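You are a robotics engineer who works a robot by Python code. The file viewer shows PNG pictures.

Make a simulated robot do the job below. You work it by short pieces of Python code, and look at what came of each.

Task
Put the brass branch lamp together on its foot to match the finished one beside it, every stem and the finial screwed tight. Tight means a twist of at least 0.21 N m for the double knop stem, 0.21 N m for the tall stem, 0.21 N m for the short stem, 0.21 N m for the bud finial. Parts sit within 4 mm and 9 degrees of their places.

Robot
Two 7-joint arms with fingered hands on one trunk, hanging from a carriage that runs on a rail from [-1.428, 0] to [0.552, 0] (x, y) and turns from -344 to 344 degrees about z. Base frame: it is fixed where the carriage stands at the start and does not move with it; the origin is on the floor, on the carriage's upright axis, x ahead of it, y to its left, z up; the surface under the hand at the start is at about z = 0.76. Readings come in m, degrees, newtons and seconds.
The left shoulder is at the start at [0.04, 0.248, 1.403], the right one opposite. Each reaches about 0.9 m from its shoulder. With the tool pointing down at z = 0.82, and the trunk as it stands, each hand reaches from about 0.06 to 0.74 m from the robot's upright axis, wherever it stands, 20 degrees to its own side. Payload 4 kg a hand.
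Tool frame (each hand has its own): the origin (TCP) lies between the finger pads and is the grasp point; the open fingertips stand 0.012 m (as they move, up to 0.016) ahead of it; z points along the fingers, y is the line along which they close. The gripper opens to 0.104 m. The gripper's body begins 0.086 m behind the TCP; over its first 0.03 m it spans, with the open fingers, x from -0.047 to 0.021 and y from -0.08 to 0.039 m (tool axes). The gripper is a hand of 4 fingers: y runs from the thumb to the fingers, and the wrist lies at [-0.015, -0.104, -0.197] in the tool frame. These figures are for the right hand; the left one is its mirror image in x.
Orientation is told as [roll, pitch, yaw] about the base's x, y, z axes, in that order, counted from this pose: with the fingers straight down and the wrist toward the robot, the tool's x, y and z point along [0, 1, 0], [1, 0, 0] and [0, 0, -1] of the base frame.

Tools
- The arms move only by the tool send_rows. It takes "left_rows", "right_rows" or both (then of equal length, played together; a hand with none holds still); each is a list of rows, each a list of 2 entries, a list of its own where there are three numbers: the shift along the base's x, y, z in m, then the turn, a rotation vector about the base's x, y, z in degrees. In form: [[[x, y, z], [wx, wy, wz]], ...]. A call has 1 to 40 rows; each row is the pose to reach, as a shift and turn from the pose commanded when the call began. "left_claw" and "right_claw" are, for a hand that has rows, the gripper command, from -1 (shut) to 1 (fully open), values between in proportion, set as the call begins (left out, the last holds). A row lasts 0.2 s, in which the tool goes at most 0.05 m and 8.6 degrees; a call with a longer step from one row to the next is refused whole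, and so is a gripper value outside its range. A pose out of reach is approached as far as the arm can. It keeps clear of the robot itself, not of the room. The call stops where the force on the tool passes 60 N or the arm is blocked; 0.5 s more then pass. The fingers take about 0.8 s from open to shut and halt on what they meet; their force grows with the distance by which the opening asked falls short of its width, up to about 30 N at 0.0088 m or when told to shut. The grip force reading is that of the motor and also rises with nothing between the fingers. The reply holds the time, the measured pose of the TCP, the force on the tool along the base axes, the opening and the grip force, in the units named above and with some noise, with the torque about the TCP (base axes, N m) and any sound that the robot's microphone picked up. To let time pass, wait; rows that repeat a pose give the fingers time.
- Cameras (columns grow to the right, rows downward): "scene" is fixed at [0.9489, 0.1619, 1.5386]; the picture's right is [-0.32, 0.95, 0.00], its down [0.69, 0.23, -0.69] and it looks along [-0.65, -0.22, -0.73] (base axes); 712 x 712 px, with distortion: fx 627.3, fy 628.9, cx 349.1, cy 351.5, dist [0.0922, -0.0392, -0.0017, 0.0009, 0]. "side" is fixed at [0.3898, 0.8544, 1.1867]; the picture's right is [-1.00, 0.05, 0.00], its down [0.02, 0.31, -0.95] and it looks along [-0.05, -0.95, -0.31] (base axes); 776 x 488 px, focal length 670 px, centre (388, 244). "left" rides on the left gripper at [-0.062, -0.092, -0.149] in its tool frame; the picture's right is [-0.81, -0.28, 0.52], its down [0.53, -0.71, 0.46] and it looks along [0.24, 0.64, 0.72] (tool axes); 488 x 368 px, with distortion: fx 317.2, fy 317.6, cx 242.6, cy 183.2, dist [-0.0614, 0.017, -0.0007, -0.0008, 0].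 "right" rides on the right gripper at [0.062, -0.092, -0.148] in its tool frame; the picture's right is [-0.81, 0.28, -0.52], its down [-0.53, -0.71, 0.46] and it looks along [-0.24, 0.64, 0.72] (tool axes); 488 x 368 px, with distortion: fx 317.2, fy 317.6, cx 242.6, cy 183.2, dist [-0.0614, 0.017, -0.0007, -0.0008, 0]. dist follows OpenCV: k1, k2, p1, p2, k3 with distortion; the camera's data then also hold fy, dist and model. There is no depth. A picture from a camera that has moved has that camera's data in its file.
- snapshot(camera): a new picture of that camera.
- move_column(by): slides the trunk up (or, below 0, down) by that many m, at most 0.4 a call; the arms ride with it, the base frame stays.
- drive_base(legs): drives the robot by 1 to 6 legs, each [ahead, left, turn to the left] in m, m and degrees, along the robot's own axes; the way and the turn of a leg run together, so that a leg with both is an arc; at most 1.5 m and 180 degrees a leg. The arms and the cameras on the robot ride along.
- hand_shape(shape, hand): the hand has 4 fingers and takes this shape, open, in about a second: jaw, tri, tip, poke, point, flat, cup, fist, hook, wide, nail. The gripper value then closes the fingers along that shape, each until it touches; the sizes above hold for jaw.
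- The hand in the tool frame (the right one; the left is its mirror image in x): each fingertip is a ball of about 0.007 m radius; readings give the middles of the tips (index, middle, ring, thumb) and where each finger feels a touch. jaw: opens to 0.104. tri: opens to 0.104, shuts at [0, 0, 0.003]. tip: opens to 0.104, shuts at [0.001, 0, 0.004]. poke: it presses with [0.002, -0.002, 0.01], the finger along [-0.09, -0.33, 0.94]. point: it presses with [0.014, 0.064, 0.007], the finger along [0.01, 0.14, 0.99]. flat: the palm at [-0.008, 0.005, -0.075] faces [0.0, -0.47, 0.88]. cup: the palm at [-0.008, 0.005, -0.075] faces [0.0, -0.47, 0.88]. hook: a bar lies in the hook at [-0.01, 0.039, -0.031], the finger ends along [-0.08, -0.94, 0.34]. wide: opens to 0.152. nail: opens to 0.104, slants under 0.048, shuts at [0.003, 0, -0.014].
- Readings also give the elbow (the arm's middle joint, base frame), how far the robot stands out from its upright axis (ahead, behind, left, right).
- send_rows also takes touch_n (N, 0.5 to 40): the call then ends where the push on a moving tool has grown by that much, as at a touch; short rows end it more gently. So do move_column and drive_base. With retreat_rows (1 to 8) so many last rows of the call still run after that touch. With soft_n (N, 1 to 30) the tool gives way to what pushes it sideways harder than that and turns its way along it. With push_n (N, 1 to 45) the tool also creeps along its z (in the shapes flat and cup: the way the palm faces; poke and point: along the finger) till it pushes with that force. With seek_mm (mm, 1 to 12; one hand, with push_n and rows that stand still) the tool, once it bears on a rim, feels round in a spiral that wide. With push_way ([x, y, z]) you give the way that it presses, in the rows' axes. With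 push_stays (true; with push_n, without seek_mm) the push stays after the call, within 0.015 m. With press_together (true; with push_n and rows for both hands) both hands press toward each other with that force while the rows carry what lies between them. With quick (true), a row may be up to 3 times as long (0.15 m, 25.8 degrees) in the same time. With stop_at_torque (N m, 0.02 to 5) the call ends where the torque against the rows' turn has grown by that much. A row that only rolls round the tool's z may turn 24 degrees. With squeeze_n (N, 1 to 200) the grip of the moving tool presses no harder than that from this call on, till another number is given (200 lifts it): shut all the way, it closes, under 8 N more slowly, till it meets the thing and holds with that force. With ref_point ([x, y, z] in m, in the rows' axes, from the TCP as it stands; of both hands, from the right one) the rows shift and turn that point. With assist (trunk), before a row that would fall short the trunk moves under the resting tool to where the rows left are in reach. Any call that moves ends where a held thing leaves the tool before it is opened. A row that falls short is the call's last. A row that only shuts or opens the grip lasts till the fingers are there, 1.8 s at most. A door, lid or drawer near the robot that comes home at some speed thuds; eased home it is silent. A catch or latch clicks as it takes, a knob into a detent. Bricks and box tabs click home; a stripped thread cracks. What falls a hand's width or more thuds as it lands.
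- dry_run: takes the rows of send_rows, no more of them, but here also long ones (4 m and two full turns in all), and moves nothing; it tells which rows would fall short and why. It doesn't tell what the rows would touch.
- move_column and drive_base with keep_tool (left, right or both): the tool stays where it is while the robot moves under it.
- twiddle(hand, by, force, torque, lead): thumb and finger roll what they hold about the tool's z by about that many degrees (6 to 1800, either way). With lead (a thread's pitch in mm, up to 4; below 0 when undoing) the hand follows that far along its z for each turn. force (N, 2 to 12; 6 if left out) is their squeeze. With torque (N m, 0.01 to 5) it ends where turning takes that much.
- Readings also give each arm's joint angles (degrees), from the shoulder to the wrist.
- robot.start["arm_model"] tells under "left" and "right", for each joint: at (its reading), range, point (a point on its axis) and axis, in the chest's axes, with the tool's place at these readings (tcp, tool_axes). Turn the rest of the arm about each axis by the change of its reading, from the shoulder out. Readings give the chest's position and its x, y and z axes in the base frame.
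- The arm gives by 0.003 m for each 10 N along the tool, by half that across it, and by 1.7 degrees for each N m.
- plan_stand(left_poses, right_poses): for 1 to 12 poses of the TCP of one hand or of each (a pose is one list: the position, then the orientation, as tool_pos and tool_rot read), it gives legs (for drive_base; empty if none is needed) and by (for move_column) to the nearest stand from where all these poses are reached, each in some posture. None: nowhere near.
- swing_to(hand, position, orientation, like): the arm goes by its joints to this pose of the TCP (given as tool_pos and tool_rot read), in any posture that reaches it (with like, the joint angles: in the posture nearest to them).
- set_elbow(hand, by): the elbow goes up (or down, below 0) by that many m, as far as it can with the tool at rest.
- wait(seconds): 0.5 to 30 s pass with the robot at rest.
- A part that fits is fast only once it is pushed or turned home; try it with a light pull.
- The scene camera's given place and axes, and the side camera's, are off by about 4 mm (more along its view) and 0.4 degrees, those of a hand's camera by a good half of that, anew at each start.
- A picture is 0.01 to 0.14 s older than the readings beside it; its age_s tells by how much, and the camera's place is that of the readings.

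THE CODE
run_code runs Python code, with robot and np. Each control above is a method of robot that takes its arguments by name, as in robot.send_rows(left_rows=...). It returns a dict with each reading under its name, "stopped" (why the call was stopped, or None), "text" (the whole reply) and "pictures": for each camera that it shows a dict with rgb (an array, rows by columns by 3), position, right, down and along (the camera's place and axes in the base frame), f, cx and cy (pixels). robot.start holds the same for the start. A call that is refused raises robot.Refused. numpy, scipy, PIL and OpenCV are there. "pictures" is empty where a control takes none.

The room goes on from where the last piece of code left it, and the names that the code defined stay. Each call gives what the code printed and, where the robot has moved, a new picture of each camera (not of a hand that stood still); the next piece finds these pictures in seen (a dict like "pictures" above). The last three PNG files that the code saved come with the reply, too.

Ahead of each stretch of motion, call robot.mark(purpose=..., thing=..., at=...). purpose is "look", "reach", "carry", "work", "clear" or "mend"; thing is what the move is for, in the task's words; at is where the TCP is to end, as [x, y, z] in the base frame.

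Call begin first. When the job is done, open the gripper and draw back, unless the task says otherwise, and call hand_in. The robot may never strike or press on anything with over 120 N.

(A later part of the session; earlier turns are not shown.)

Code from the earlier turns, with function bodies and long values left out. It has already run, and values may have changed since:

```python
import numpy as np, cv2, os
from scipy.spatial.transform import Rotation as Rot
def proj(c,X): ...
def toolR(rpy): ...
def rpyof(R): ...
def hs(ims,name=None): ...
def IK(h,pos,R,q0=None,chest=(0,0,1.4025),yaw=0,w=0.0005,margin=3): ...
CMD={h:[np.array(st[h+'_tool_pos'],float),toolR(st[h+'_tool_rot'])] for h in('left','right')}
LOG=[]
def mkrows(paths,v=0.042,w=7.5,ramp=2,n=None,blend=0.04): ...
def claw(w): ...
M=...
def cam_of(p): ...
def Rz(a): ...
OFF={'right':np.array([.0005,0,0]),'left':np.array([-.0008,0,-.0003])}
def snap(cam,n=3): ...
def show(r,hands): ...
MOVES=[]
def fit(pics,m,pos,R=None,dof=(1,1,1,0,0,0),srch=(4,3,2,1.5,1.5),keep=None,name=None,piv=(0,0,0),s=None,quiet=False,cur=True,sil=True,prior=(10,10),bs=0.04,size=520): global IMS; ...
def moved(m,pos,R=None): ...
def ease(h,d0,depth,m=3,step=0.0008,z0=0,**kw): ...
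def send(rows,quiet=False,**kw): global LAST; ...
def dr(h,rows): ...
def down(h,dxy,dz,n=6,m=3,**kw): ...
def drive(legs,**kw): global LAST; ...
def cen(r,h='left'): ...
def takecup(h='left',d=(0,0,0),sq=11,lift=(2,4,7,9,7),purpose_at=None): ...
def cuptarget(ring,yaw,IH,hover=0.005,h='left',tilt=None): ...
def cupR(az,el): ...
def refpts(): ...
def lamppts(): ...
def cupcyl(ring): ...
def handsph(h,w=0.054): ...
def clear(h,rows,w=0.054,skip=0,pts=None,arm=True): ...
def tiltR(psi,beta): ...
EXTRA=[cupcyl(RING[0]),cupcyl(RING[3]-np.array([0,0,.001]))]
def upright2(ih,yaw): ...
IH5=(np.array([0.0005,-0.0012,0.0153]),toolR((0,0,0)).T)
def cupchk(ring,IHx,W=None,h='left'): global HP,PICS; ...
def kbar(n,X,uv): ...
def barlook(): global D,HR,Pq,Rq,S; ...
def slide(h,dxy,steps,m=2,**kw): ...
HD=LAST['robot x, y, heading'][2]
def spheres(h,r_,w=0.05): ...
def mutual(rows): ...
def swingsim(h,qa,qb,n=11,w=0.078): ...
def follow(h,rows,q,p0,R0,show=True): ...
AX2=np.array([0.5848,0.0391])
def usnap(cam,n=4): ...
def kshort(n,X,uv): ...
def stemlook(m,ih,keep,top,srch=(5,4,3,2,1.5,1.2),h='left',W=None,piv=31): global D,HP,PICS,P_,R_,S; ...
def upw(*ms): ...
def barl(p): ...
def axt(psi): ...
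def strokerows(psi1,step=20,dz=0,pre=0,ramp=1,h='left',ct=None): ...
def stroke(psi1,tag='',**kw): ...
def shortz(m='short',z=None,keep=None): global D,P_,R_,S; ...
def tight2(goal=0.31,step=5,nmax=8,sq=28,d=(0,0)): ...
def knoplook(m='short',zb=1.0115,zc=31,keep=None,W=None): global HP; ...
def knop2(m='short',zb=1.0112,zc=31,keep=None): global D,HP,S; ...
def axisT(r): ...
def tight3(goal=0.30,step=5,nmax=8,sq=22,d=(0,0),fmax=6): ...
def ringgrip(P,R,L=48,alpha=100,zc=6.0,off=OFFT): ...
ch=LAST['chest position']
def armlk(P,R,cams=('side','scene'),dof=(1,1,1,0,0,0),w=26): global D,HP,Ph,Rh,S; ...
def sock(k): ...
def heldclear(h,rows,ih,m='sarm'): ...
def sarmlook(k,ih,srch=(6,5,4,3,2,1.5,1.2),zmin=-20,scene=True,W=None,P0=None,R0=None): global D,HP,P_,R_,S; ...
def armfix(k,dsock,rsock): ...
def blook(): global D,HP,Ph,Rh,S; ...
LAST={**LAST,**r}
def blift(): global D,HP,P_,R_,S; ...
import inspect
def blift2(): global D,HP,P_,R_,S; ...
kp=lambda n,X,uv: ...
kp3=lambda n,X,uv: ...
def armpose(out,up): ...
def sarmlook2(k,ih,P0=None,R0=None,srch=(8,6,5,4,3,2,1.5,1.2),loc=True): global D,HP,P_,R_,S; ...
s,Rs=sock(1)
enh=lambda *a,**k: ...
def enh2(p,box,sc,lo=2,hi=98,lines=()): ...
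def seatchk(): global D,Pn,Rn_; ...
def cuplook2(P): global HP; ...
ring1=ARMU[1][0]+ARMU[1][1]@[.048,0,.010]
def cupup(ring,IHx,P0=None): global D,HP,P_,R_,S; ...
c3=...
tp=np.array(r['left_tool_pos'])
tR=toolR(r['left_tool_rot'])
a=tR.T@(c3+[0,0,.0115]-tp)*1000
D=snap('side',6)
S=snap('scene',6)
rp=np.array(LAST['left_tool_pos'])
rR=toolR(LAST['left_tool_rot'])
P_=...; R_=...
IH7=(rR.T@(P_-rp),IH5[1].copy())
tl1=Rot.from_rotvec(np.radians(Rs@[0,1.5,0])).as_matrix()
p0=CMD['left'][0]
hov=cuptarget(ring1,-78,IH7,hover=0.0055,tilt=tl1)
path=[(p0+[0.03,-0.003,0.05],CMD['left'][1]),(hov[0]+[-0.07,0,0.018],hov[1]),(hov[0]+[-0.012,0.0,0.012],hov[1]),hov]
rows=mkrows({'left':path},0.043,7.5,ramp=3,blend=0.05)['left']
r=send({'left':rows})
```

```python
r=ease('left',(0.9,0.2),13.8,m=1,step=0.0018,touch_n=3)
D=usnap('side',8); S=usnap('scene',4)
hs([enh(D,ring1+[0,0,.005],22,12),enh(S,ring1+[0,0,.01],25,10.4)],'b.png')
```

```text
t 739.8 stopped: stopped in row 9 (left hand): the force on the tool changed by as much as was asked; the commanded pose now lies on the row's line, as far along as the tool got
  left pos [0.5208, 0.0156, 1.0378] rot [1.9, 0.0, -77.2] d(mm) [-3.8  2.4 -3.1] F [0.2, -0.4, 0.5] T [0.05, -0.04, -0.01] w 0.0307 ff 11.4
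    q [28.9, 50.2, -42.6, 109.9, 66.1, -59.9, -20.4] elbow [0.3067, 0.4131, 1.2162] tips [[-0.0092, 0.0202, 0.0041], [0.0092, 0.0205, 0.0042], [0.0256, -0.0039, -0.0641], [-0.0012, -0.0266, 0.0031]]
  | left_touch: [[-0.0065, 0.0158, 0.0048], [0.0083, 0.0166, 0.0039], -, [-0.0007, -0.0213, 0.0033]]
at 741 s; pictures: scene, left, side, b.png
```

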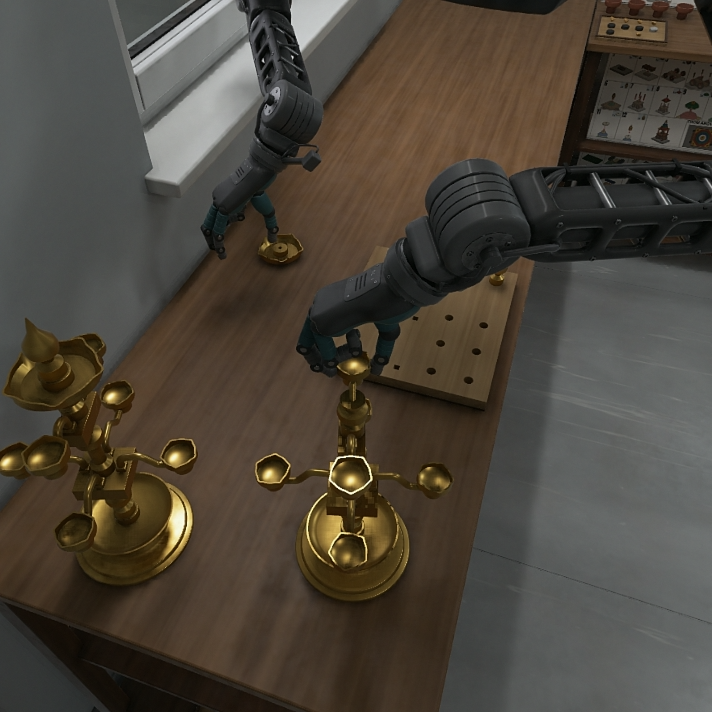

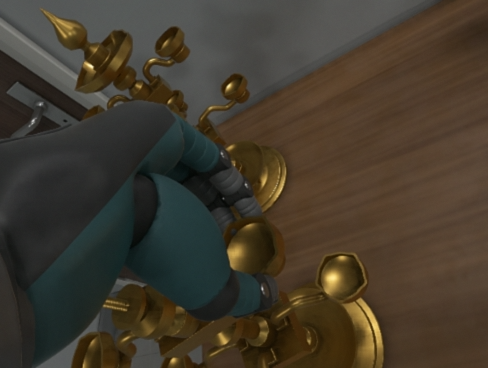

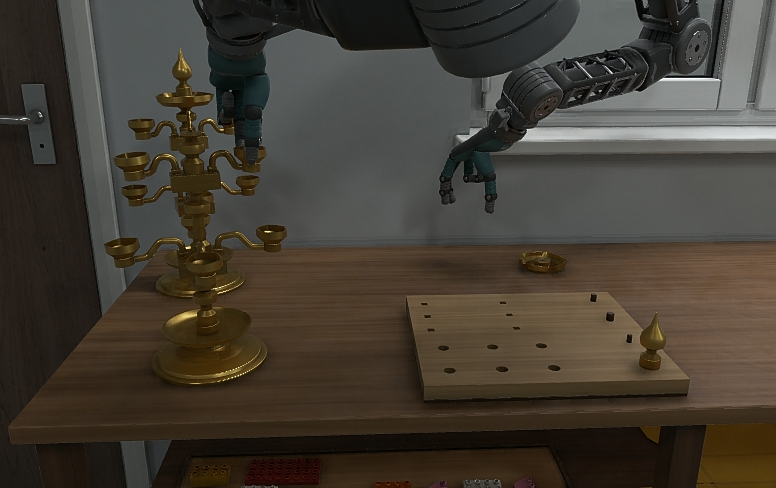

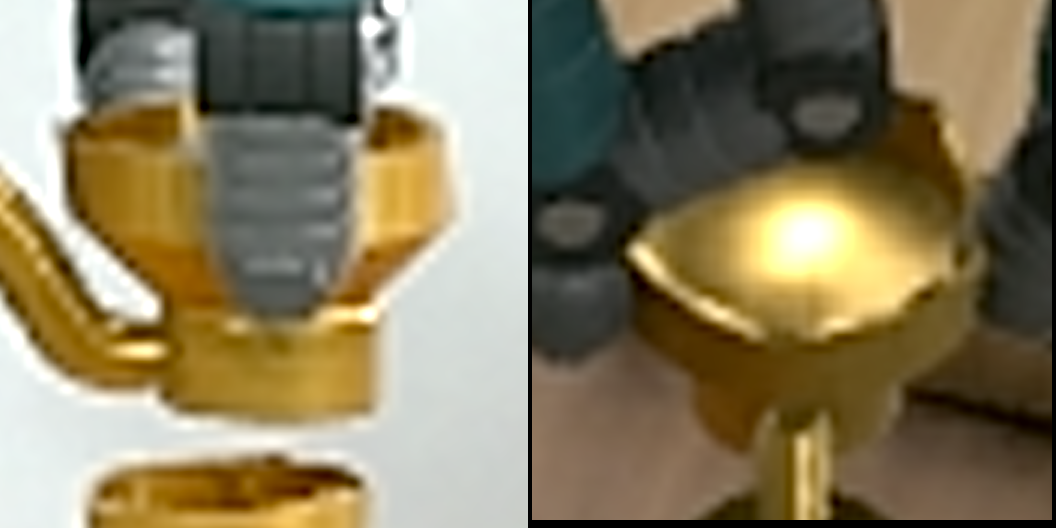

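```python
EXTRA.append(np.vstack(moved('cup',ring1)['prims']))
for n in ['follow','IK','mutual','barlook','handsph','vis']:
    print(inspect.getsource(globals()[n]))
for i,(pre,rows,kw,r) in enumerate(MOVES):
    if 'right' in rows:
        h='right'; p0=pre[h][0]; x=rows[h]
        print(i,len(x),'from',p0.round(4),'last',(x[-1]*[1000,1000,1000,1,1,1]).round(1),{k:v for k,v in kw.items()},'->',(r['stopped'] or '')[:12],r[h+'_tool_pos'],r[h+'_tool_rot'],'q',r[h+'_joint angles'],'el',r[h+'_elbow'])
print([j['range'] for j in robot.start['arm_model']['right']['joints']] if 'joints' in robot.start['arm_model']['right'] else robot.start['arm_model']['right'])
```

```text
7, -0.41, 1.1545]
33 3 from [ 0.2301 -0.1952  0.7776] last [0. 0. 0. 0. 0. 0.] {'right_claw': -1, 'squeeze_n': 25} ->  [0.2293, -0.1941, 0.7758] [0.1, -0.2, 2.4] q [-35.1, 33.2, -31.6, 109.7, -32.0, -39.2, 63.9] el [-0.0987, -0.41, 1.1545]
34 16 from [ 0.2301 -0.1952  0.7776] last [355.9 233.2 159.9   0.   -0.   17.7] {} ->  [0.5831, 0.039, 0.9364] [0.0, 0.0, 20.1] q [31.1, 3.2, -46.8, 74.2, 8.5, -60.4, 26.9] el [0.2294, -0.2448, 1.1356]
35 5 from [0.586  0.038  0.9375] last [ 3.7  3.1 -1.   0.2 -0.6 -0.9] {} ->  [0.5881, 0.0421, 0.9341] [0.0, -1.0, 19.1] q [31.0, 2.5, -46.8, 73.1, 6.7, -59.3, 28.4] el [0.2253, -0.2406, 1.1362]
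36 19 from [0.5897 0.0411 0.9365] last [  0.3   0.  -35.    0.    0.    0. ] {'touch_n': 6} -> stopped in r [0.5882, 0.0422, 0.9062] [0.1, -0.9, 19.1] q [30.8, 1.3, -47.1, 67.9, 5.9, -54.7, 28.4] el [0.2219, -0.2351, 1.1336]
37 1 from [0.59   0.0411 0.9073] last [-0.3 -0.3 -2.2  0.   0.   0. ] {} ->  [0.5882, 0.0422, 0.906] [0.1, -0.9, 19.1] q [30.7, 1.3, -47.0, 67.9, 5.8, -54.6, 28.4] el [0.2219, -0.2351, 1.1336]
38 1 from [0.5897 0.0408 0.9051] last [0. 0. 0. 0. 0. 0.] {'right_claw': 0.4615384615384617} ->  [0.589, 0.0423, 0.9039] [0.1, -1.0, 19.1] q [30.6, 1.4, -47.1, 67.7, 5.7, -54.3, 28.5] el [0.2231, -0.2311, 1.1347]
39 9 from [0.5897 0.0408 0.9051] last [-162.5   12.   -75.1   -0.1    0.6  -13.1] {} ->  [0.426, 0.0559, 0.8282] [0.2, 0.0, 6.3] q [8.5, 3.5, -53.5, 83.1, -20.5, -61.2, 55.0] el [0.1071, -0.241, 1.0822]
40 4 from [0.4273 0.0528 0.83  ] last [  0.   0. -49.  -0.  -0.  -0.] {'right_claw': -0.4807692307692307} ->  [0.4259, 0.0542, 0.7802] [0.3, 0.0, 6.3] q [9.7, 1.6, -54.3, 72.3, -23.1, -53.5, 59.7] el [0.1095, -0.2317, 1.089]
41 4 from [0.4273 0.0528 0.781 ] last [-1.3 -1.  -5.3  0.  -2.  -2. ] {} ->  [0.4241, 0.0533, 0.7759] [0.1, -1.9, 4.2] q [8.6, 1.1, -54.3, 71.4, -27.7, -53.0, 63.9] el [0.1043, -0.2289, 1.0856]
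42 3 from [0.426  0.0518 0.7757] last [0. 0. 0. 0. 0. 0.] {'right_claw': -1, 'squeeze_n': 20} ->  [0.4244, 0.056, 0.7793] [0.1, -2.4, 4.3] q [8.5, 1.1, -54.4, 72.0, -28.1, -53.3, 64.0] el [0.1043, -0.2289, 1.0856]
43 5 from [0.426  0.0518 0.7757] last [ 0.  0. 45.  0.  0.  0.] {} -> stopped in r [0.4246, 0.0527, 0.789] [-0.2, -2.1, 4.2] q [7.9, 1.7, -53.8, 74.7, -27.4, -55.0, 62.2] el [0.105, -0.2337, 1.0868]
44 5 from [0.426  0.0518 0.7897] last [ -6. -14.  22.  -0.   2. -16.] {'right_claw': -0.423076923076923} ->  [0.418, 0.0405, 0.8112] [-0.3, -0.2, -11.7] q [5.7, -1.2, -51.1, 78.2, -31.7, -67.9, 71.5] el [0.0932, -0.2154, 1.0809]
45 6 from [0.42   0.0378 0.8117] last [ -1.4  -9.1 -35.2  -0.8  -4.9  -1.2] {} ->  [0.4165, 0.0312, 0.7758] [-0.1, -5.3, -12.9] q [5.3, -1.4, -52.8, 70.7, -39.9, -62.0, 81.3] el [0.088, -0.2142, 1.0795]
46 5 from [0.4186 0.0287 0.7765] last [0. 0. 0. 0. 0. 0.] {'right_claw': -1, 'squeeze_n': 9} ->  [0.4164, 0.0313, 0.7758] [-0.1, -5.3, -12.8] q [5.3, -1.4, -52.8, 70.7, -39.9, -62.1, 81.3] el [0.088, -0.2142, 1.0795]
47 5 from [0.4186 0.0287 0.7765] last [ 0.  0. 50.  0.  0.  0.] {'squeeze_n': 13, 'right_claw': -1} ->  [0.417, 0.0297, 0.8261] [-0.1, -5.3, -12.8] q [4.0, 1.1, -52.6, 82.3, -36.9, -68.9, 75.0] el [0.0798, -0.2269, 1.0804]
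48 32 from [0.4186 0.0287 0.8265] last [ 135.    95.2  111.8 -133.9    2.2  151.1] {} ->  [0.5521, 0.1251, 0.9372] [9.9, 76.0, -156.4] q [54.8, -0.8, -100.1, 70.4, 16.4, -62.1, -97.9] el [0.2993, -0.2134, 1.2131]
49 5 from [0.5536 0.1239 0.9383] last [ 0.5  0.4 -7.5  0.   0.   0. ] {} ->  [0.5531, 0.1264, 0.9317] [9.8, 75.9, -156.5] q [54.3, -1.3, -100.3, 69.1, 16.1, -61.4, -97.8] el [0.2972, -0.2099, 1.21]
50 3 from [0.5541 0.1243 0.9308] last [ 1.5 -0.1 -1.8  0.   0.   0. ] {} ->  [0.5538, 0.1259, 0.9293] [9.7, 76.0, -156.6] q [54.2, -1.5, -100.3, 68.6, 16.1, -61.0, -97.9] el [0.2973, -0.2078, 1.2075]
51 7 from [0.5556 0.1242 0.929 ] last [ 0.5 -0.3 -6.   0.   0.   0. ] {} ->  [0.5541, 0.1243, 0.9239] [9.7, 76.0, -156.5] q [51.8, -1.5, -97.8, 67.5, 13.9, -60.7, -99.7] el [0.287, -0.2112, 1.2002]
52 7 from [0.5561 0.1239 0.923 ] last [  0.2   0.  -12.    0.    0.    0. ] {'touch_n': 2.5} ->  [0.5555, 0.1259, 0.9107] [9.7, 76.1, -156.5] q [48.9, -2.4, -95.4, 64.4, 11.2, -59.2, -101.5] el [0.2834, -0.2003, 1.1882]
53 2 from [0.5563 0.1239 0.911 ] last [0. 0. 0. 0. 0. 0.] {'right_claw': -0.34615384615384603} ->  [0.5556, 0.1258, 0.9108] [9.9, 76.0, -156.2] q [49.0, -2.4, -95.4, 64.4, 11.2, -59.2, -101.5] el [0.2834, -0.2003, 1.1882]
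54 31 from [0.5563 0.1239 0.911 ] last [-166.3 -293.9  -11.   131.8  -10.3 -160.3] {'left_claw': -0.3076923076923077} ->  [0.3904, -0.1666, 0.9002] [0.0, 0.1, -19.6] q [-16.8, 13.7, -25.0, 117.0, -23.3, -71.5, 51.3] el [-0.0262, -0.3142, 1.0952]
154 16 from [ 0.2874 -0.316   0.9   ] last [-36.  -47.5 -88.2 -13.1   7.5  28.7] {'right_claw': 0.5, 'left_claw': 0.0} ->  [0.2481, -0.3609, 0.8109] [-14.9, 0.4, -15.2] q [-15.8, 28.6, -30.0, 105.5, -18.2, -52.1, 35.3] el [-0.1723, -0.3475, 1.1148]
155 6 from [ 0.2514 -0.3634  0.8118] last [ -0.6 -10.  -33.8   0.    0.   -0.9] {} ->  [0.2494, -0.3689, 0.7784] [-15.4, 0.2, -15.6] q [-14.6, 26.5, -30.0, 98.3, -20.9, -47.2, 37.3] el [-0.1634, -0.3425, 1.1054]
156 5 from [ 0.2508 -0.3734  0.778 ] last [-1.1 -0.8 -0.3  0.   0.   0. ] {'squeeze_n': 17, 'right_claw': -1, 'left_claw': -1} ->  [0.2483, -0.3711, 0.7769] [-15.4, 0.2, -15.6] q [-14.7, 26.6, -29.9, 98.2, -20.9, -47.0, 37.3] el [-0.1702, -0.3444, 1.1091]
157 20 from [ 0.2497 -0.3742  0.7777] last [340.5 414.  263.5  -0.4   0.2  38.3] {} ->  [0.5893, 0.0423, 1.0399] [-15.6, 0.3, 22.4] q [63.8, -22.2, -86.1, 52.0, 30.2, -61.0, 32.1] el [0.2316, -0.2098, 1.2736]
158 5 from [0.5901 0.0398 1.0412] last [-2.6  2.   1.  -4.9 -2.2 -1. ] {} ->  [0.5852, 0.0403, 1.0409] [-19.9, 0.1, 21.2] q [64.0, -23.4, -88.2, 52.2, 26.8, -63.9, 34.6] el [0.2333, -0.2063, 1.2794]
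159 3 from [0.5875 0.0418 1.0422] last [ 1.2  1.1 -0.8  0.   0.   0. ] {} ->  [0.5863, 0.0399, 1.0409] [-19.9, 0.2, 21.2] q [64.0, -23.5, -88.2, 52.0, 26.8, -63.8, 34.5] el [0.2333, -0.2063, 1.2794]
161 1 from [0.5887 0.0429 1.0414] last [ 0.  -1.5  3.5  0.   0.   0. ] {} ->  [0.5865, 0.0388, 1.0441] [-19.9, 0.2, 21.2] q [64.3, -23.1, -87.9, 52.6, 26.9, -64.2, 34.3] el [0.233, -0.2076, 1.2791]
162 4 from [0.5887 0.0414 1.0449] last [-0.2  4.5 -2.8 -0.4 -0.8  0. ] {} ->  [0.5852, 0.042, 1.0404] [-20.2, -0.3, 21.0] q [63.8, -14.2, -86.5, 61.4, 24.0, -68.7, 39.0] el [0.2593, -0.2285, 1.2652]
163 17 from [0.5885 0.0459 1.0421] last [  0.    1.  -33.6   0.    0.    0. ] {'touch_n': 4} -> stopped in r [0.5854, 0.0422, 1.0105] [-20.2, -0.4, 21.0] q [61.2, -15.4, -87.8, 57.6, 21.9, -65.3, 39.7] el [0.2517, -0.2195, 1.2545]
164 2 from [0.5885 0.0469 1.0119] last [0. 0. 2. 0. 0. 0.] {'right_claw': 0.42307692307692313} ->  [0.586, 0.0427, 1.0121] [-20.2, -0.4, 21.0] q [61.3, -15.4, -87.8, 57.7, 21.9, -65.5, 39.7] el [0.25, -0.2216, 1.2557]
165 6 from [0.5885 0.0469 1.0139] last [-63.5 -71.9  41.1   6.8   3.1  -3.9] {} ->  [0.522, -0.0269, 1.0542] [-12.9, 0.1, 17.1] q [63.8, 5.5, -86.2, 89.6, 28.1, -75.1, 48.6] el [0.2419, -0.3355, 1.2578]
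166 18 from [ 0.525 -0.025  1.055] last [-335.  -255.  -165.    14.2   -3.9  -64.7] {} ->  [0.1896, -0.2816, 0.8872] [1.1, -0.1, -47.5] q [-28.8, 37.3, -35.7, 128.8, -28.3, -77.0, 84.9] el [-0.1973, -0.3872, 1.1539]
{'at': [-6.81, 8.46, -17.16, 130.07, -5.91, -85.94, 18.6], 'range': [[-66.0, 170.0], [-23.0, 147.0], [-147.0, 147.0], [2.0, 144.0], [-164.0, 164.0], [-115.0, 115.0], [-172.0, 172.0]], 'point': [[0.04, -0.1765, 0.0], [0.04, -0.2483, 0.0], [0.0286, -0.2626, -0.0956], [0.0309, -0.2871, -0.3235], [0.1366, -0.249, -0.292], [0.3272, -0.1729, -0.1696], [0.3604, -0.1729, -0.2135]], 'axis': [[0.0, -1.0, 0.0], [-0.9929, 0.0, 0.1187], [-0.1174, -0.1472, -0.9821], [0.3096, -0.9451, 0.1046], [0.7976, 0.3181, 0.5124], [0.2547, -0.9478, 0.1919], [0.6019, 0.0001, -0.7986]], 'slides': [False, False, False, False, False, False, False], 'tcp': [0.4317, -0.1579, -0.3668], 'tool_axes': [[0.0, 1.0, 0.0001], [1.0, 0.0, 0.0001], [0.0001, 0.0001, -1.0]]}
at 741 s; pictures: none, as the robot has not moved
```

```python
D=snap('side',8); S=snap('scene',8)
PBW,_=fit([D,S],'bowl',np.array([0.0496,-0.2907,0.7628]),np.eye(3),dof=(1,1,0,0,0,0),srch=(4,3,2,1.5),prior=(2,4),size=420); A=IMS[:]
PF,_=fit([D],'fin',np.array([0.0295,0.1295,0.7847]),np.eye(3),dof=(1,0,1,0,0,0),srch=(4,3,2,1.5),prior=(2,4),size=420); A+=IMS[:]
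hs(A,'a.png')
for n in('bowl','boss','fin'):
    X=np.vstack(M[n]['prims']); rr=np.hypot(X[:,0],X[:,1]); print(n,sorted(set(zip((X[:,2]*1000).round(1),(rr*1000).round(1)))),[ (np.hypot(c[:,0],c[:,1]).mean().round(4),c[:,2].mean().round(4)) for c in M[n]['curves']])
```

```text
fit pos [ 0.0481 -0.2904  0.7628] rpy [0. 0. 0.] n [111, 128] bias [ 0.22 -0.34] med 0.39 sd [0.28 0.28]
fit pos [0.0295 0.1295 0.7846] rpy [0. 0. 0.] n [132] bias [0.1] med 0.23 sd [0.12 0.15]
bowl [(np.float64(0.0), np.float64(30.0)), (np.float64(5.0), np.float64(38.0)), (np.float64(13.0), np.float64(39.0))] [(np.float64(0.0031), np.float64(0.012)), (np.float64(0.014), np.float64(0.012))]
boss [(np.float64(2.0), np.float64(15.0)), (np.float64(12.0), np.float64(15.0))] [(np.float64(0.0147), np.float64(0.012))]
fin [(np.float64(0.0), np.float64(12.0)), (np.float64(12.0), np.float64(12.0)), (np.float64(18.0), np.float64(6.0)), (np.float64(23.0), np.float64(6.0)), (np.float64(27.0), np.float64(11.5)), (np.float64(35.0), np.float64(14.5)), (np.float64(43.0), np.float64(13.0)), (np.float64(55.0), np.float64(5.0)), (np.float64(71.5), np.float64(0.3))] []
at 746 s; pictures: a.png
```

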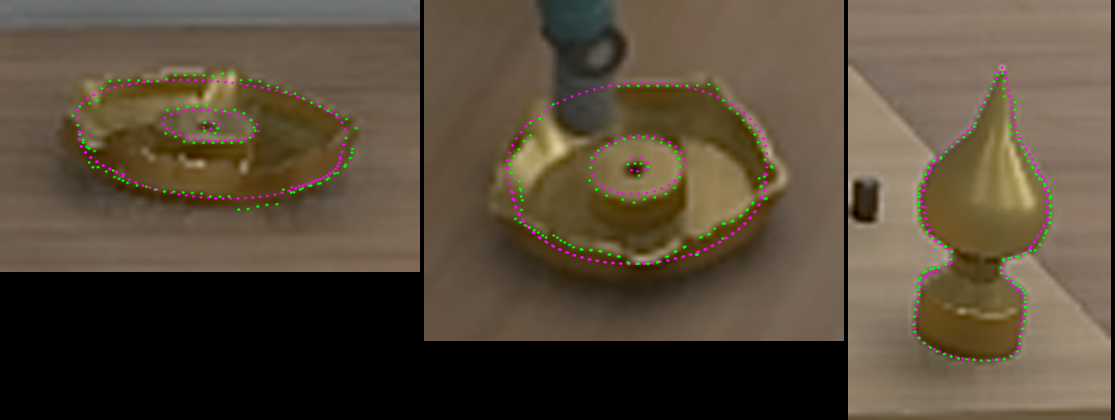

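```python
D=snap('side',16); S=snap('scene',16)
def circ(p,c,r,z):
    t=np.linspace(0,2*np.pi,60); return proj(cam_of(p),np.c_[c[0]+r*np.cos(t),c[1]+r*np.sin(t),np.full(60,c[2]+z)])
hs([enh(S,PBW+[0,0,.008],30,10),enh(S,PBW+[0,0,.008],30,10,[circ(S,PBW,.041,.005),circ(S,PBW,.041,.013),circ(S,PBW,.015,.012)])],'a.png')
hs([enh2(D,(150,40,220,125),8),enh(D,PBW+[0,0,.008],30,11.3)],'b.png')
hs([enh2(S,(0,310,115,425),6)],'c.png')
```

```text
at 753 s; pictures: a.png, b.png, c.png
```

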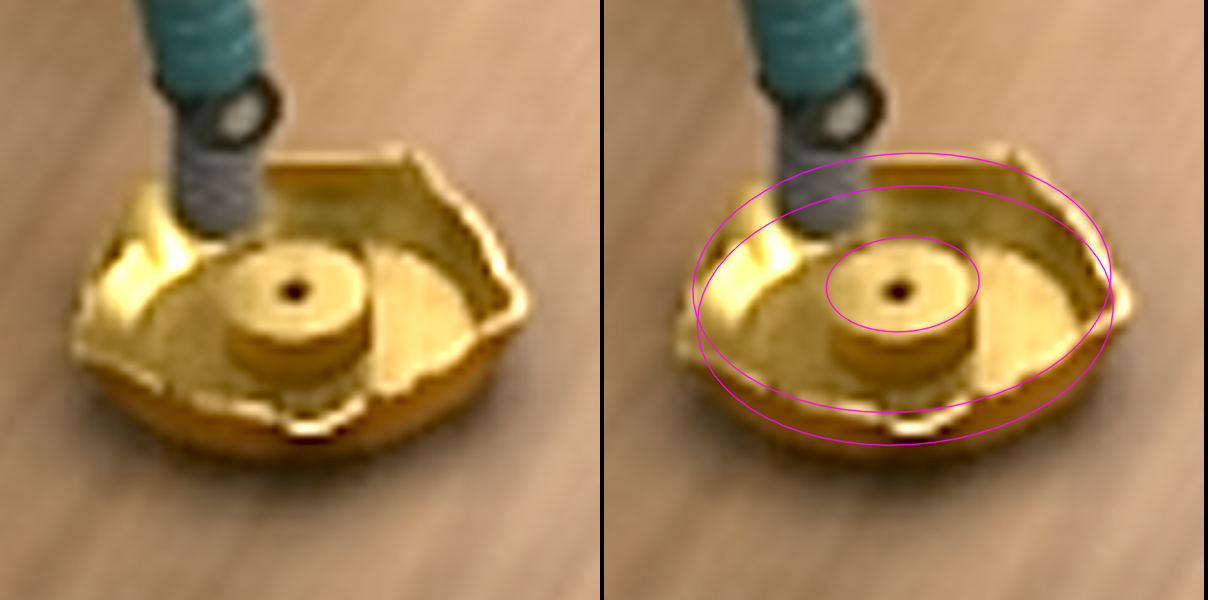

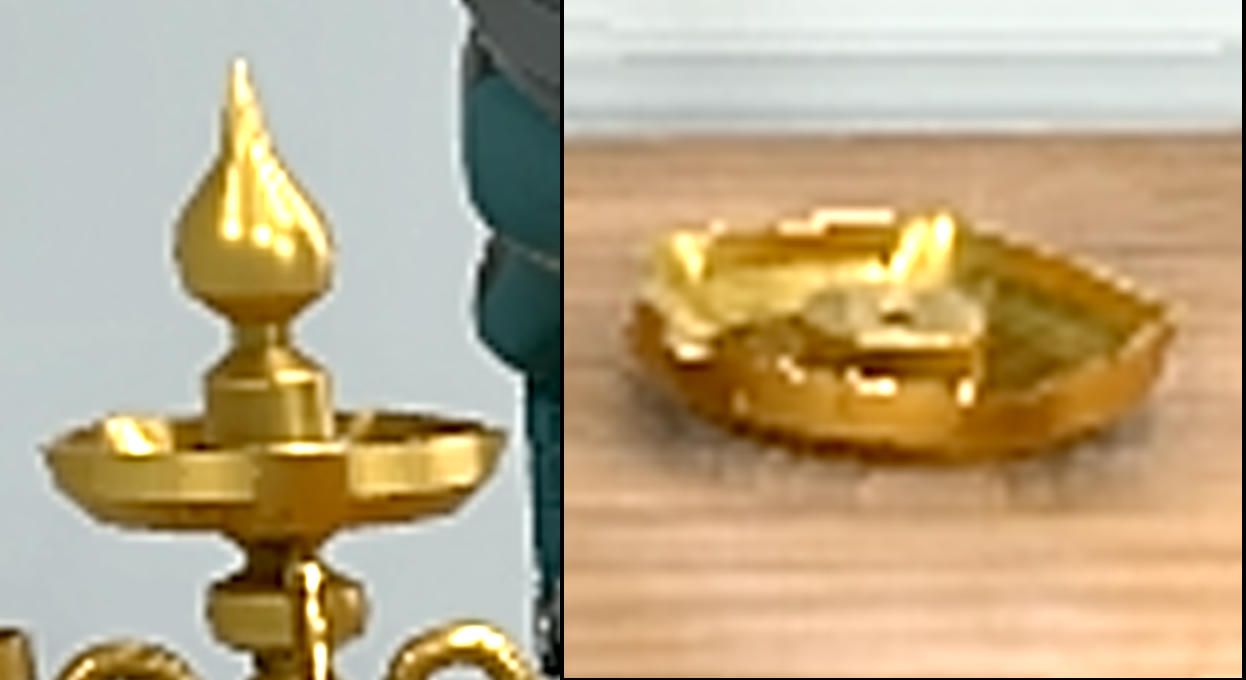

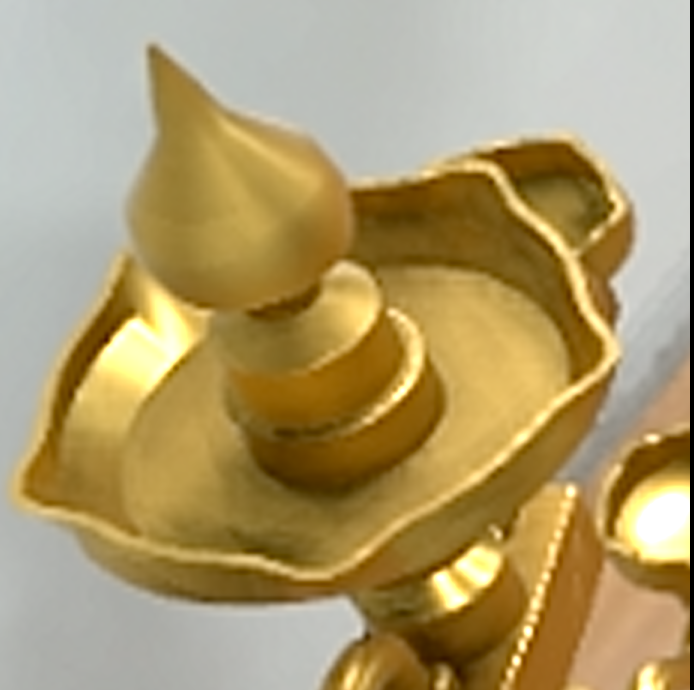

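```python
PBW=np.array([0.0494,-0.2906,0.7628])
ch0=np.array(LAST['chest position']); print(ch0,ch)
qL=np.array(LAST['left_joint angles']); qR=np.array(LAST['right_joint angles'])
def sim(h,q,p0,R0,way,chest,n=8,pr=True):
    E=[]
    for p1,R1 in way:
        dv=Rot.from_matrix(R1@R0.T).as_rotvec()
        for t in np.linspace(0,1,n+1)[1:]:
            q,e,er,J=IK(h,p0+(p1-p0)*t,Rot.from_rotvec(dv*t).as_matrix()@R0,q0=q,chest=chest,yaw=HD); E.append(J[3])
        p0,R0=np.array(p1),R1
        if pr: print('  ',np.round(p1,3),rpyof(R1).round(),'q',q.round(),'el',J[3].round(3),'err',round(e*1000,1),round(er,1))
    return q,np.array(E)
for dz in(0,0.06):
    c=ch0+[0,0,dz]; print('chest',c)
    print(' left'); sim('left',qL,*CMD['left'],[(np.array([0.0295,0.1295,0.87]),toolR((0,0,-30))),(np.array([0.0295,0.1295,0.823]),toolR((0,0,-30))),(np.array([.585,.039,1.128]),toolR((0,0,45)))]+[(np.array([.585,.039,1.112]),toolR((0,0,a))) for a in(-15,-75,-140,-205)],c)
    for ps in(-42,-65):
        print(' right',ps); q,E=sim('right',qR,*CMD['right'],[(PBW+[0,0,.05],toolR((0,0,ps))),(PBW+[0,0,.013],toolR((0,0,ps))),(np.array([.30,-.15,.98]),toolR((0,0,-10))),(np.array([.585,.039,1.103]),toolR((0,0,30))),(np.array([.585,.039,1.073]),toolR((0,0,30)))],c); print('   min elbow y',E[:,1].min().round(3))
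for i,(pre,rows,kw,r) in enumerate(MOVES):
    if 'left' in rows and 155<i<200 and np.abs(rows['left'][-1][5])>30:
        h='left'; print(i,(rows[h][-1]*[1000,1000,1000,1,1,1]).round(1),{k:v for k,v in kw.items()},(r['stopped'] or '')[:12],r[h+'_tool_pos'],r[h+'_tool_rot'],'q',r[h+'_joint angles'],'el',r[h+'_elbow'])
```

```text
[-0.0005  0.001   1.4017] [0.0001, 0.0006, 1.4013]
chest [-0.0005  0.001   1.4017]
 left
   [0.03 0.13 0.87] [  0.   0. -30.] q [-63.  43. -48. 124. -76. -49.  88.] el [-0.032  0.484  1.268] err 0.0 0.0
   [0.03  0.13  0.823] [  0.   0. -30.] q [-58.  39. -48. 115. -77. -46.  92.] el [-0.036  0.468  1.243] err 0.0 0.0
   [0.585 0.039 1.128] [ 0.  0. 45.] q [  25.  -10.  -11.  104.  -44. -112.   53.] el [0.246 0.116 1.125] err 0.0 0.0
   [0.585 0.039 1.112] [  0.   0. -15.] q [ 16.   3.  -5. 116.  -1. -95.   8.] el [0.232 0.201 1.099] err 0.0 0.0
   [0.585 0.039 1.112] [  0.   0. -75.] q [  25.   13.   -0.  102.   44. -100.  -42.] el [0.288 0.246 1.128] err 0.0 0.0
   [0.585 0.039 1.112] [   0.    0. -140.] q [  49.   27.  -31.   72.   81. -112.  -91.] el [0.384 0.278 1.229] err 0.0 0.0
   [0.585 0.039 1.112] [  0.   0. 155.] q [  86.   25.  -99.   59.  109. -112. -151.] el [0.438 0.236 1.374] err 0.0 0.0
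 right -42
   [ 0.049 -0.291  0.813] [  0.   0. -42.] q [-46.  48. -38. 120. -45. -61. 106.] el [-0.249 -0.419  1.222] err 0.0 0.0
   [ 0.049 -0.291  0.776] [  0.   0. -42.] q [-42.  44. -39. 112. -47. -58. 108.] el [-0.244 -0.403  1.203] err 0.0 0.0
   [ 0.3  -0.15  0.98] [  0.   0. -10.] q [ -4.  26. -50. 131. -14. -83.  47.] el [-0.075 -0.361  1.098] err 0.0 0.0
   [0.585 0.039 1.103] [ 0.  0. 30.] q [ 46. -16. -47.  69.  21. -74.   6.] el [ 0.219 -0.214  1.204] err 0.0 0.0
   [0.585 0.039 1.073] [ 0.  0. 30.] q [ 44. -15. -48.  67.  21. -70.   5.] el [ 0.213 -0.214  1.196] err 0.0 0.0
   min elbow y -0.419
 right -65
   [ 0.049 -0.291  0.813] [  0.   0. -65.] q [-46.  37. -35. 119. -42. -73. 112.] el [-0.26  -0.366  1.195] err 0.0 0.0
   [ 0.049 -0.291  0.776] [  0.   0. -65.] q [-42.  34. -36. 111. -43. -70. 115.] el [-0.25  -0.355  1.179] err 0.0 0.0
   [ 0.3  -0.15  0.98] [  0.   0. -10.] q [ -4.  25. -49. 131. -14. -83.  47.] el [-0.076 -0.359  1.098] err 0.0 0.0
   [0.585 0.039 1.103] [ 0.  0. 30.] q [ 46. -16. -47.  69.  21. -74.   5.] el [ 0.219 -0.213  1.204] err 0.0 0.0
   [0.585 0.039 1.073] [ 0.  0. 30.] q [ 44. -16. -48.  67.  20. -70.   5.] el [ 0.212 -0.213  1.196] err 0.0 0.0
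   min elbow y -0.383
chest [-0.0005  0.001   1.4617]
 left
   [0.03 0.13 0.87] [  0.   0. -30.] q [-63.  32. -40. 112. -81. -38.  91.] el [-0.07   0.449  1.311] err 0.0 0.0
   [0.03  0.13  0.823] [  0.   0. -30.] q [-57.  29. -41. 102. -84. -36.  97.] el [-0.066  0.43   1.283] err 0.0 0.0
   [0.585 0.039 1.128] [ 0.  0. 45.] q [  20.   -7.  -13.  100.  -40. -107.   60.] el [0.229 0.138 1.17 ] err 0.0 0.0
   [0.585 0.039 1.112] [  0.   0. -15.] q [ 11.   9. -10. 112.   3. -85.  15.] el [0.217 0.243 1.153] err 0.0 0.0
   [0.585 0.039 1.112] [  0.   0. -75.] q [ 21.  22.  -8.  98.  51. -87. -41.] el [0.277 0.294 1.188] err 0.0 0.0
   [0.585 0.039 1.112] [   0.    0. -140.] q [  43.   21.  -24.   67.   70. -112.  -98.] el [0.365 0.256 1.257] err 0.0 0.0
   [0.585 0.039 1.112] [  0.   0. 155.] q [  75.   23.  -89.   54.   98. -112. -153.] el [0.43  0.225 1.384] err 0.0 0.0
 right -42
   [ 0.049 -0.291  0.813] [  0.   0. -42.] q [-40.  42. -40. 107. -48. -55. 109.] el [-0.239 -0.394  1.251] err 0.0 0.0
   [ 0.049 -0.291  0.776] [  0.   0. -42.] q [-37.  38. -41.  98. -51. -52. 112.] el [-0.229 -0.378  1.232] err 0.0 0.0
   [ 0.3  -0.15  0.98] [  0.   0. -10.] q [ -5.  27. -52. 122. -16. -74.  52.] el [-0.082 -0.366  1.161] err 0.0 0.0
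   [0.585 0.039 1.103] [ 0.  0. 30.] q [ 44. -14. -51.  64.  22. -65.   6.] el [ 0.211 -0.22   1.253] err 0.0 0.0
   [0.585 0.039 1.073] [ 0.  0. 30.] q [ 43. -14. -52.  61.  22. -61.   6.] el [ 0.206 -0.217  1.248] err 0.0 0.0
   min elbow y -0.394
 right -65
   [ 0.049 -0.291  0.813] [  0.   0. -65.] q [-41.  32. -36. 106. -44. -67. 116.] el [-0.244 -0.347  1.229] err 0.0 0.0
   [ 0.049 -0.291  0.776] [  0.   0. -65.] q [-37.  29. -37.  98. -46. -64. 119.] el [-0.23  -0.335  1.213] err 0.0 0.0
   [ 0.3  -0.15  0.98] [  0.   0. -10.] q [ -5.  27. -51. 122. -16. -73.  52.] el [-0.083 -0.365  1.161] err 0.0 0.0
   [0.585 0.039 1.103] [ 0.  0. 30.] q [ 44. -14. -51.  64.  22. -65.   6.] el [ 0.211 -0.22   1.253] err 0.0 0.0
   [0.585 0.039 1.073] [ 0.  0. 30.] q [ 43. -14. -52.  61.  22. -61.   5.] el [ 0.206 -0.217  1.248] err 0.0 0.0
   min elbow y -0.37
166 [567.5 -27.6 223.5   2.4   0.2  53.5] {}  [0.5901, 0.0376, 1.064] [2.7, -1.2, 45.2] q [23.5, -0.2, -19.2, 97.1, -33.3, -111.3, 65.3] el [0.2552, 0.1651, 1.1116]
170 [  -2.3   -5.    -0.7    0.     0.  -120. ] {'push_n': 2, 'stop_at_torque': 0.15}  [0.5859, 0.0345, 1.0549] [1.3, 0.3, -74.9] q [22.4, 28.4, -15.1, 98.9, 55.6, -81.8, -36.2] el [0.2862, 0.3209, 1.1441]
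171 [  -2.1    6.8    0.     0.     0.  -130. ] {'push_n': 2, 'stop_at_torque': 0.15}  [0.5853, 0.0425, 1.0543] [1.6, -0.2, 155.3] q [70.7, 23.3, -78.2, 54.9, 90.3, -116.3, -153.8] el [0.4249, 0.2308, 1.3041]
172 [  5.4  -3.1   0.3   0.    0.  250. ] {'left_claw': -0.11538461538461531}  [0.5901, 0.0404, 1.0552] [1.6, -0.1, 45.3] q [57.2, 34.9, -71.5, 97.4, 30.7, -110.5, 113.6] el [0.3932, 0.3075, 1.2547]
173 [  -5.4    3.1   -0.9    0.     0.  -250. ] {'left_claw': -1, 'squeeze_n': 17, 'stop_at_torque': 0.15}  [0.5864, 0.0471, 1.0562] [1.8, -0.1, 155.1] q [78.5, 24.2, -94.8, 55.2, 103.6, -109.5, -155.1] el [0.4333, 0.2325, 1.3353]
174 [  5.4  -3.1   0.    0.    0.  250. ] {'left_claw': -0.11538461538461531}  [0.5922, 0.0414, 1.055] [1.4, 0.0, 45.4] q [65.1, 36.5, -81.6, 97.2, 38.4, -106.6, 118.9] el [0.4058, 0.3075, 1.289]
175 [  -5.4    3.1   -0.8    0.     0.  -250. ] {'left_claw': -1, 'squeeze_n': 13, 'stop_at_torque': 0.15}  [0.5853, 0.0462, 1.0534] [1.5, 0.2, 155.4] q [81.0, 23.7, -100.4, 55.3, 107.7, -106.9, -155.3] el [0.4332, 0.228, 1.3472]
176 [  5.4  -3.1   0.    0.    0.  250. ] {'left_claw': -0.11538461538461531}  [0.5917, 0.0384, 1.0534] [1.3, -0.1, 45.3] q [76.8, 36.5, -96.3, 96.9, 48.2, -100.5, 125.4] el [0.4219, 0.3007, 1.3324]
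177 [  -5.4    3.1   -0.8    0.     0.  -250. ] {'left_claw': -1, 'squeeze_n': 13, 'stop_at_torque': 0.15}  [0.5864, 0.0451, 1.0542] [1.5, -0.1, 155.2] q [83.2, 23.1, -105.0, 54.7, 111.5, -105.4, -156.5] el [0.4361, 0.2288, 1.3577]
178 [  4.2  -1.7  -0.3   0.    0.  250. ] {'left_claw': -0.11538461538461531}  [0.5904, 0.0406, 1.0527] [1.6, 0.0, 45.3] q [79.7, 36.6, -99.7, 97.5, 50.6, -99.0, 126.7] el [0.4263, 0.3041, 1.3451]
179 [  -4.2    2.5   -0.7    0.     0.  -250. ] {'left_claw': -1, 'squeeze_n': 17, 'stop_at_torque': 0.14}  [0.585, 0.0435, 1.0518] [2.0, -0.3, 155.5] q [83.5, 22.9, -105.9, 54.8, 112.7, -104.9, -156.3] el [0.4379, 0.2253, 1.3574]
180 [  4.2  -2.5   0.2   0.    0.  250. ] {'left_claw': -0.11538461538461531}  [0.5897, 0.0408, 1.0531] [1.2, 0.0, 45.3] q [79.6, 36.3, -100.7, 97.1, 50.4, -98.1, 127.3] el [0.4243, 0.3026, 1.3486]
181 [  -4.9    3.    -0.7    0.     0.  -250. ] {'left_claw': -1, 'squeeze_n': 18, 'stop_at_torque': 0.14} stopped in r [0.5844, 0.0335, 1.0531] [1.4, 0.1, -43.5] q [92.0, 56.5, -116.3, 108.6, 53.3, -36.9, 46.2] el [0.3847, 0.4034, 1.3952]
at 753 s; pictures: none, as the robot has not moved
```

```python
st=robot.start['pictures']
p0s=dict(st['side']); p0s['rgb']=np.asarray(p0s['rgb'],np.float32)
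p1s=dict(st['scene']); p1s['rgb']=np.asarray(p1s['rgb'],np.float32)
hs([enh2(p0s,(440,0,776,200),2.2),enh2(D,(440,0,776,200),2.2)],'a.png')
hs([enh2(p1s,(90,0,420,260),2),enh2(S,(90,0,420,260),2)],'b.png')
c=ch0+[0,0,0.07]
for ps in(-50,-75,-100):
    print(ps); sim('left',qL,CMD['left'][0]+[0,0,.07],CMD['left'][1],[(np.array([0.0295,0.1295,0.875]),toolR((0,0,ps))),(np.array([0.0295,0.1295,0.823]),toolR((0,0,ps)))],c)
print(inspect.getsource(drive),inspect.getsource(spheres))
```

```text
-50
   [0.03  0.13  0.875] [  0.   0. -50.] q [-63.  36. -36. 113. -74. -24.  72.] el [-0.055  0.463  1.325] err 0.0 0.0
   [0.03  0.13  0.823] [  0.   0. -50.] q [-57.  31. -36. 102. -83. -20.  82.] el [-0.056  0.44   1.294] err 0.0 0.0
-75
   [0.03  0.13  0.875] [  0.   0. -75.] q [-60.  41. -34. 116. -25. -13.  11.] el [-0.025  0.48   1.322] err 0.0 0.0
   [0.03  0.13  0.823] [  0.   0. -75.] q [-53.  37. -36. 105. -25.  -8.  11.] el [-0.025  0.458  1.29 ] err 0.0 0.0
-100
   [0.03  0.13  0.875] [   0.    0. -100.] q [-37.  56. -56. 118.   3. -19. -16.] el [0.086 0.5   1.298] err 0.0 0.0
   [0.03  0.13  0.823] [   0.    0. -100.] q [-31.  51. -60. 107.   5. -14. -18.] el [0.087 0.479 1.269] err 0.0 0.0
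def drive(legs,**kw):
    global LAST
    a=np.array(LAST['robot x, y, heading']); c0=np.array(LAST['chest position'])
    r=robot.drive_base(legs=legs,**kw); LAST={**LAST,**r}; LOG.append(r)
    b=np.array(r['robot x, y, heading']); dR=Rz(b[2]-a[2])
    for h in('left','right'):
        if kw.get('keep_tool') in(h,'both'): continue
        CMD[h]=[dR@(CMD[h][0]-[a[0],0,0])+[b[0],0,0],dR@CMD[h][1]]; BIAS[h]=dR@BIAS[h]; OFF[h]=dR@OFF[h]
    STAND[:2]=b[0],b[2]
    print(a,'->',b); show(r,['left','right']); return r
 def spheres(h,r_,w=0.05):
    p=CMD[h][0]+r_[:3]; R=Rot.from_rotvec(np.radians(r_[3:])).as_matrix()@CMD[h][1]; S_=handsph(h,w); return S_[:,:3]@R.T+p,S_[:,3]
at 753 s; pictures: a.png, b.png
```

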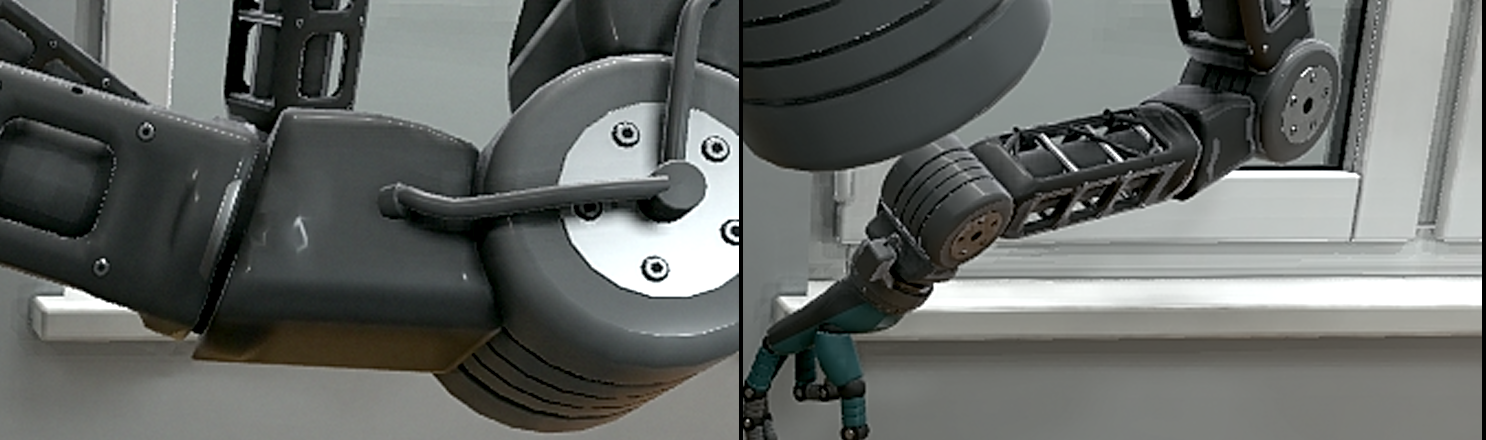

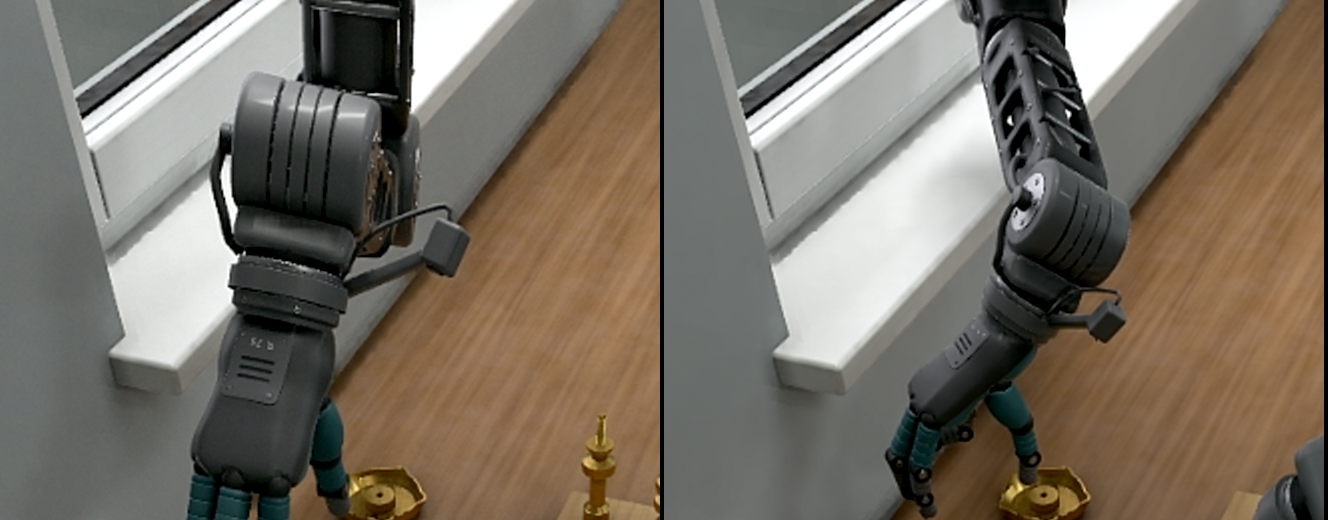

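```python
robot.mark(purpose='clear',thing='cup (near upper ring)',at=[0.521,0.016,1.108])
r=send({'left':np.array([[0,0,0.0005,0,0,0],[0,0,0.002,0,0,0]])},left_claw=claw(0.056))
z0=LAST['chest position'][2]
r=robot.move_column(by=0.07); LAST={**LAST,**r}; LOG.append(r)
dz=LAST['chest position'][2]-z0; print(dz, r['stopped'])
for h in('left','right'): CMD[h][0]=CMD[h][0]+[0,0,0.07]
ch=np.array(LAST['chest position']); show(r,['left','right'])
D=usnap('side',6); S=usnap('scene',4)
hs([enh(D,np.r_[AX2,1.03],80,4),enh(S,np.r_[AX2,1.0],110,2.9)],'b.png')
```

```text
t 755.3 stopped: None
  left pos [0.522, 0.0159, 1.0396] rot [1.9, 0.0, -77.9] d(mm) [-2.6  2.7 -3.3] F [0.5, 0.1, 0.8] T [-0.01, -0.02, 0.04] w 0.0562 ff 0.1
    q [29.2, 50.2, -42.5, 109.8, 66.7, -60.2, -21.1] elbow [0.308, 0.4109, 1.2178] tips [[-0.0085, 0.0347, 0.0043], [0.0092, 0.0353, 0.0042], [0.0246, -0.0068, -0.0553], [-0.0003, -0.0358, 0.0034]]
0.06830000000000003 None
t 756.8 stopped: None
  left pos [0.5202, 0.0154, 1.1085] rot [1.9, 0.0, -77.9] d(mm) [-4.4  2.2 -4.4] F [0.2, -0.2, 0.9] T [0.02, -0.03, 0.03] w 0.0562 ff 0.1
    q [29.1, 50.2, -42.2, 110.0, 66.7, -60.4, -21.0] elbow [0.3087, 0.4106, 1.2862] tips [[-0.0085, 0.0347, 0.0043], [0.0092, 0.0353, 0.0042], [0.0246, -0.0068, -0.0553], [-0.0003, -0.0358, 0.0034]]
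  right pos [0.189, -0.2826, 0.9568] rot [1.2, -0.1, -47.6] d(mm) [-1.  -2.6 -3.2] F [-0.5, -0.1, -0.6] T [0.0, -0.01, -0.03] w 0.0766 ff 0.1
    q [-28.8, 37.3, -35.7, 128.9, -28.3, -77.1, 84.8] elbow [-0.192, -0.3899, 1.2203] tips [[0.0087, 0.0448, 0.0039], [-0.0092, 0.044, 0.0037], [-0.0254, -0.0064, -0.0566], [-0.0009, -0.0449, 0.0029]]
  chest [0.0, 0.0007, 1.47]
at 757 s; pictures: scene, right, left, side, b.png
```

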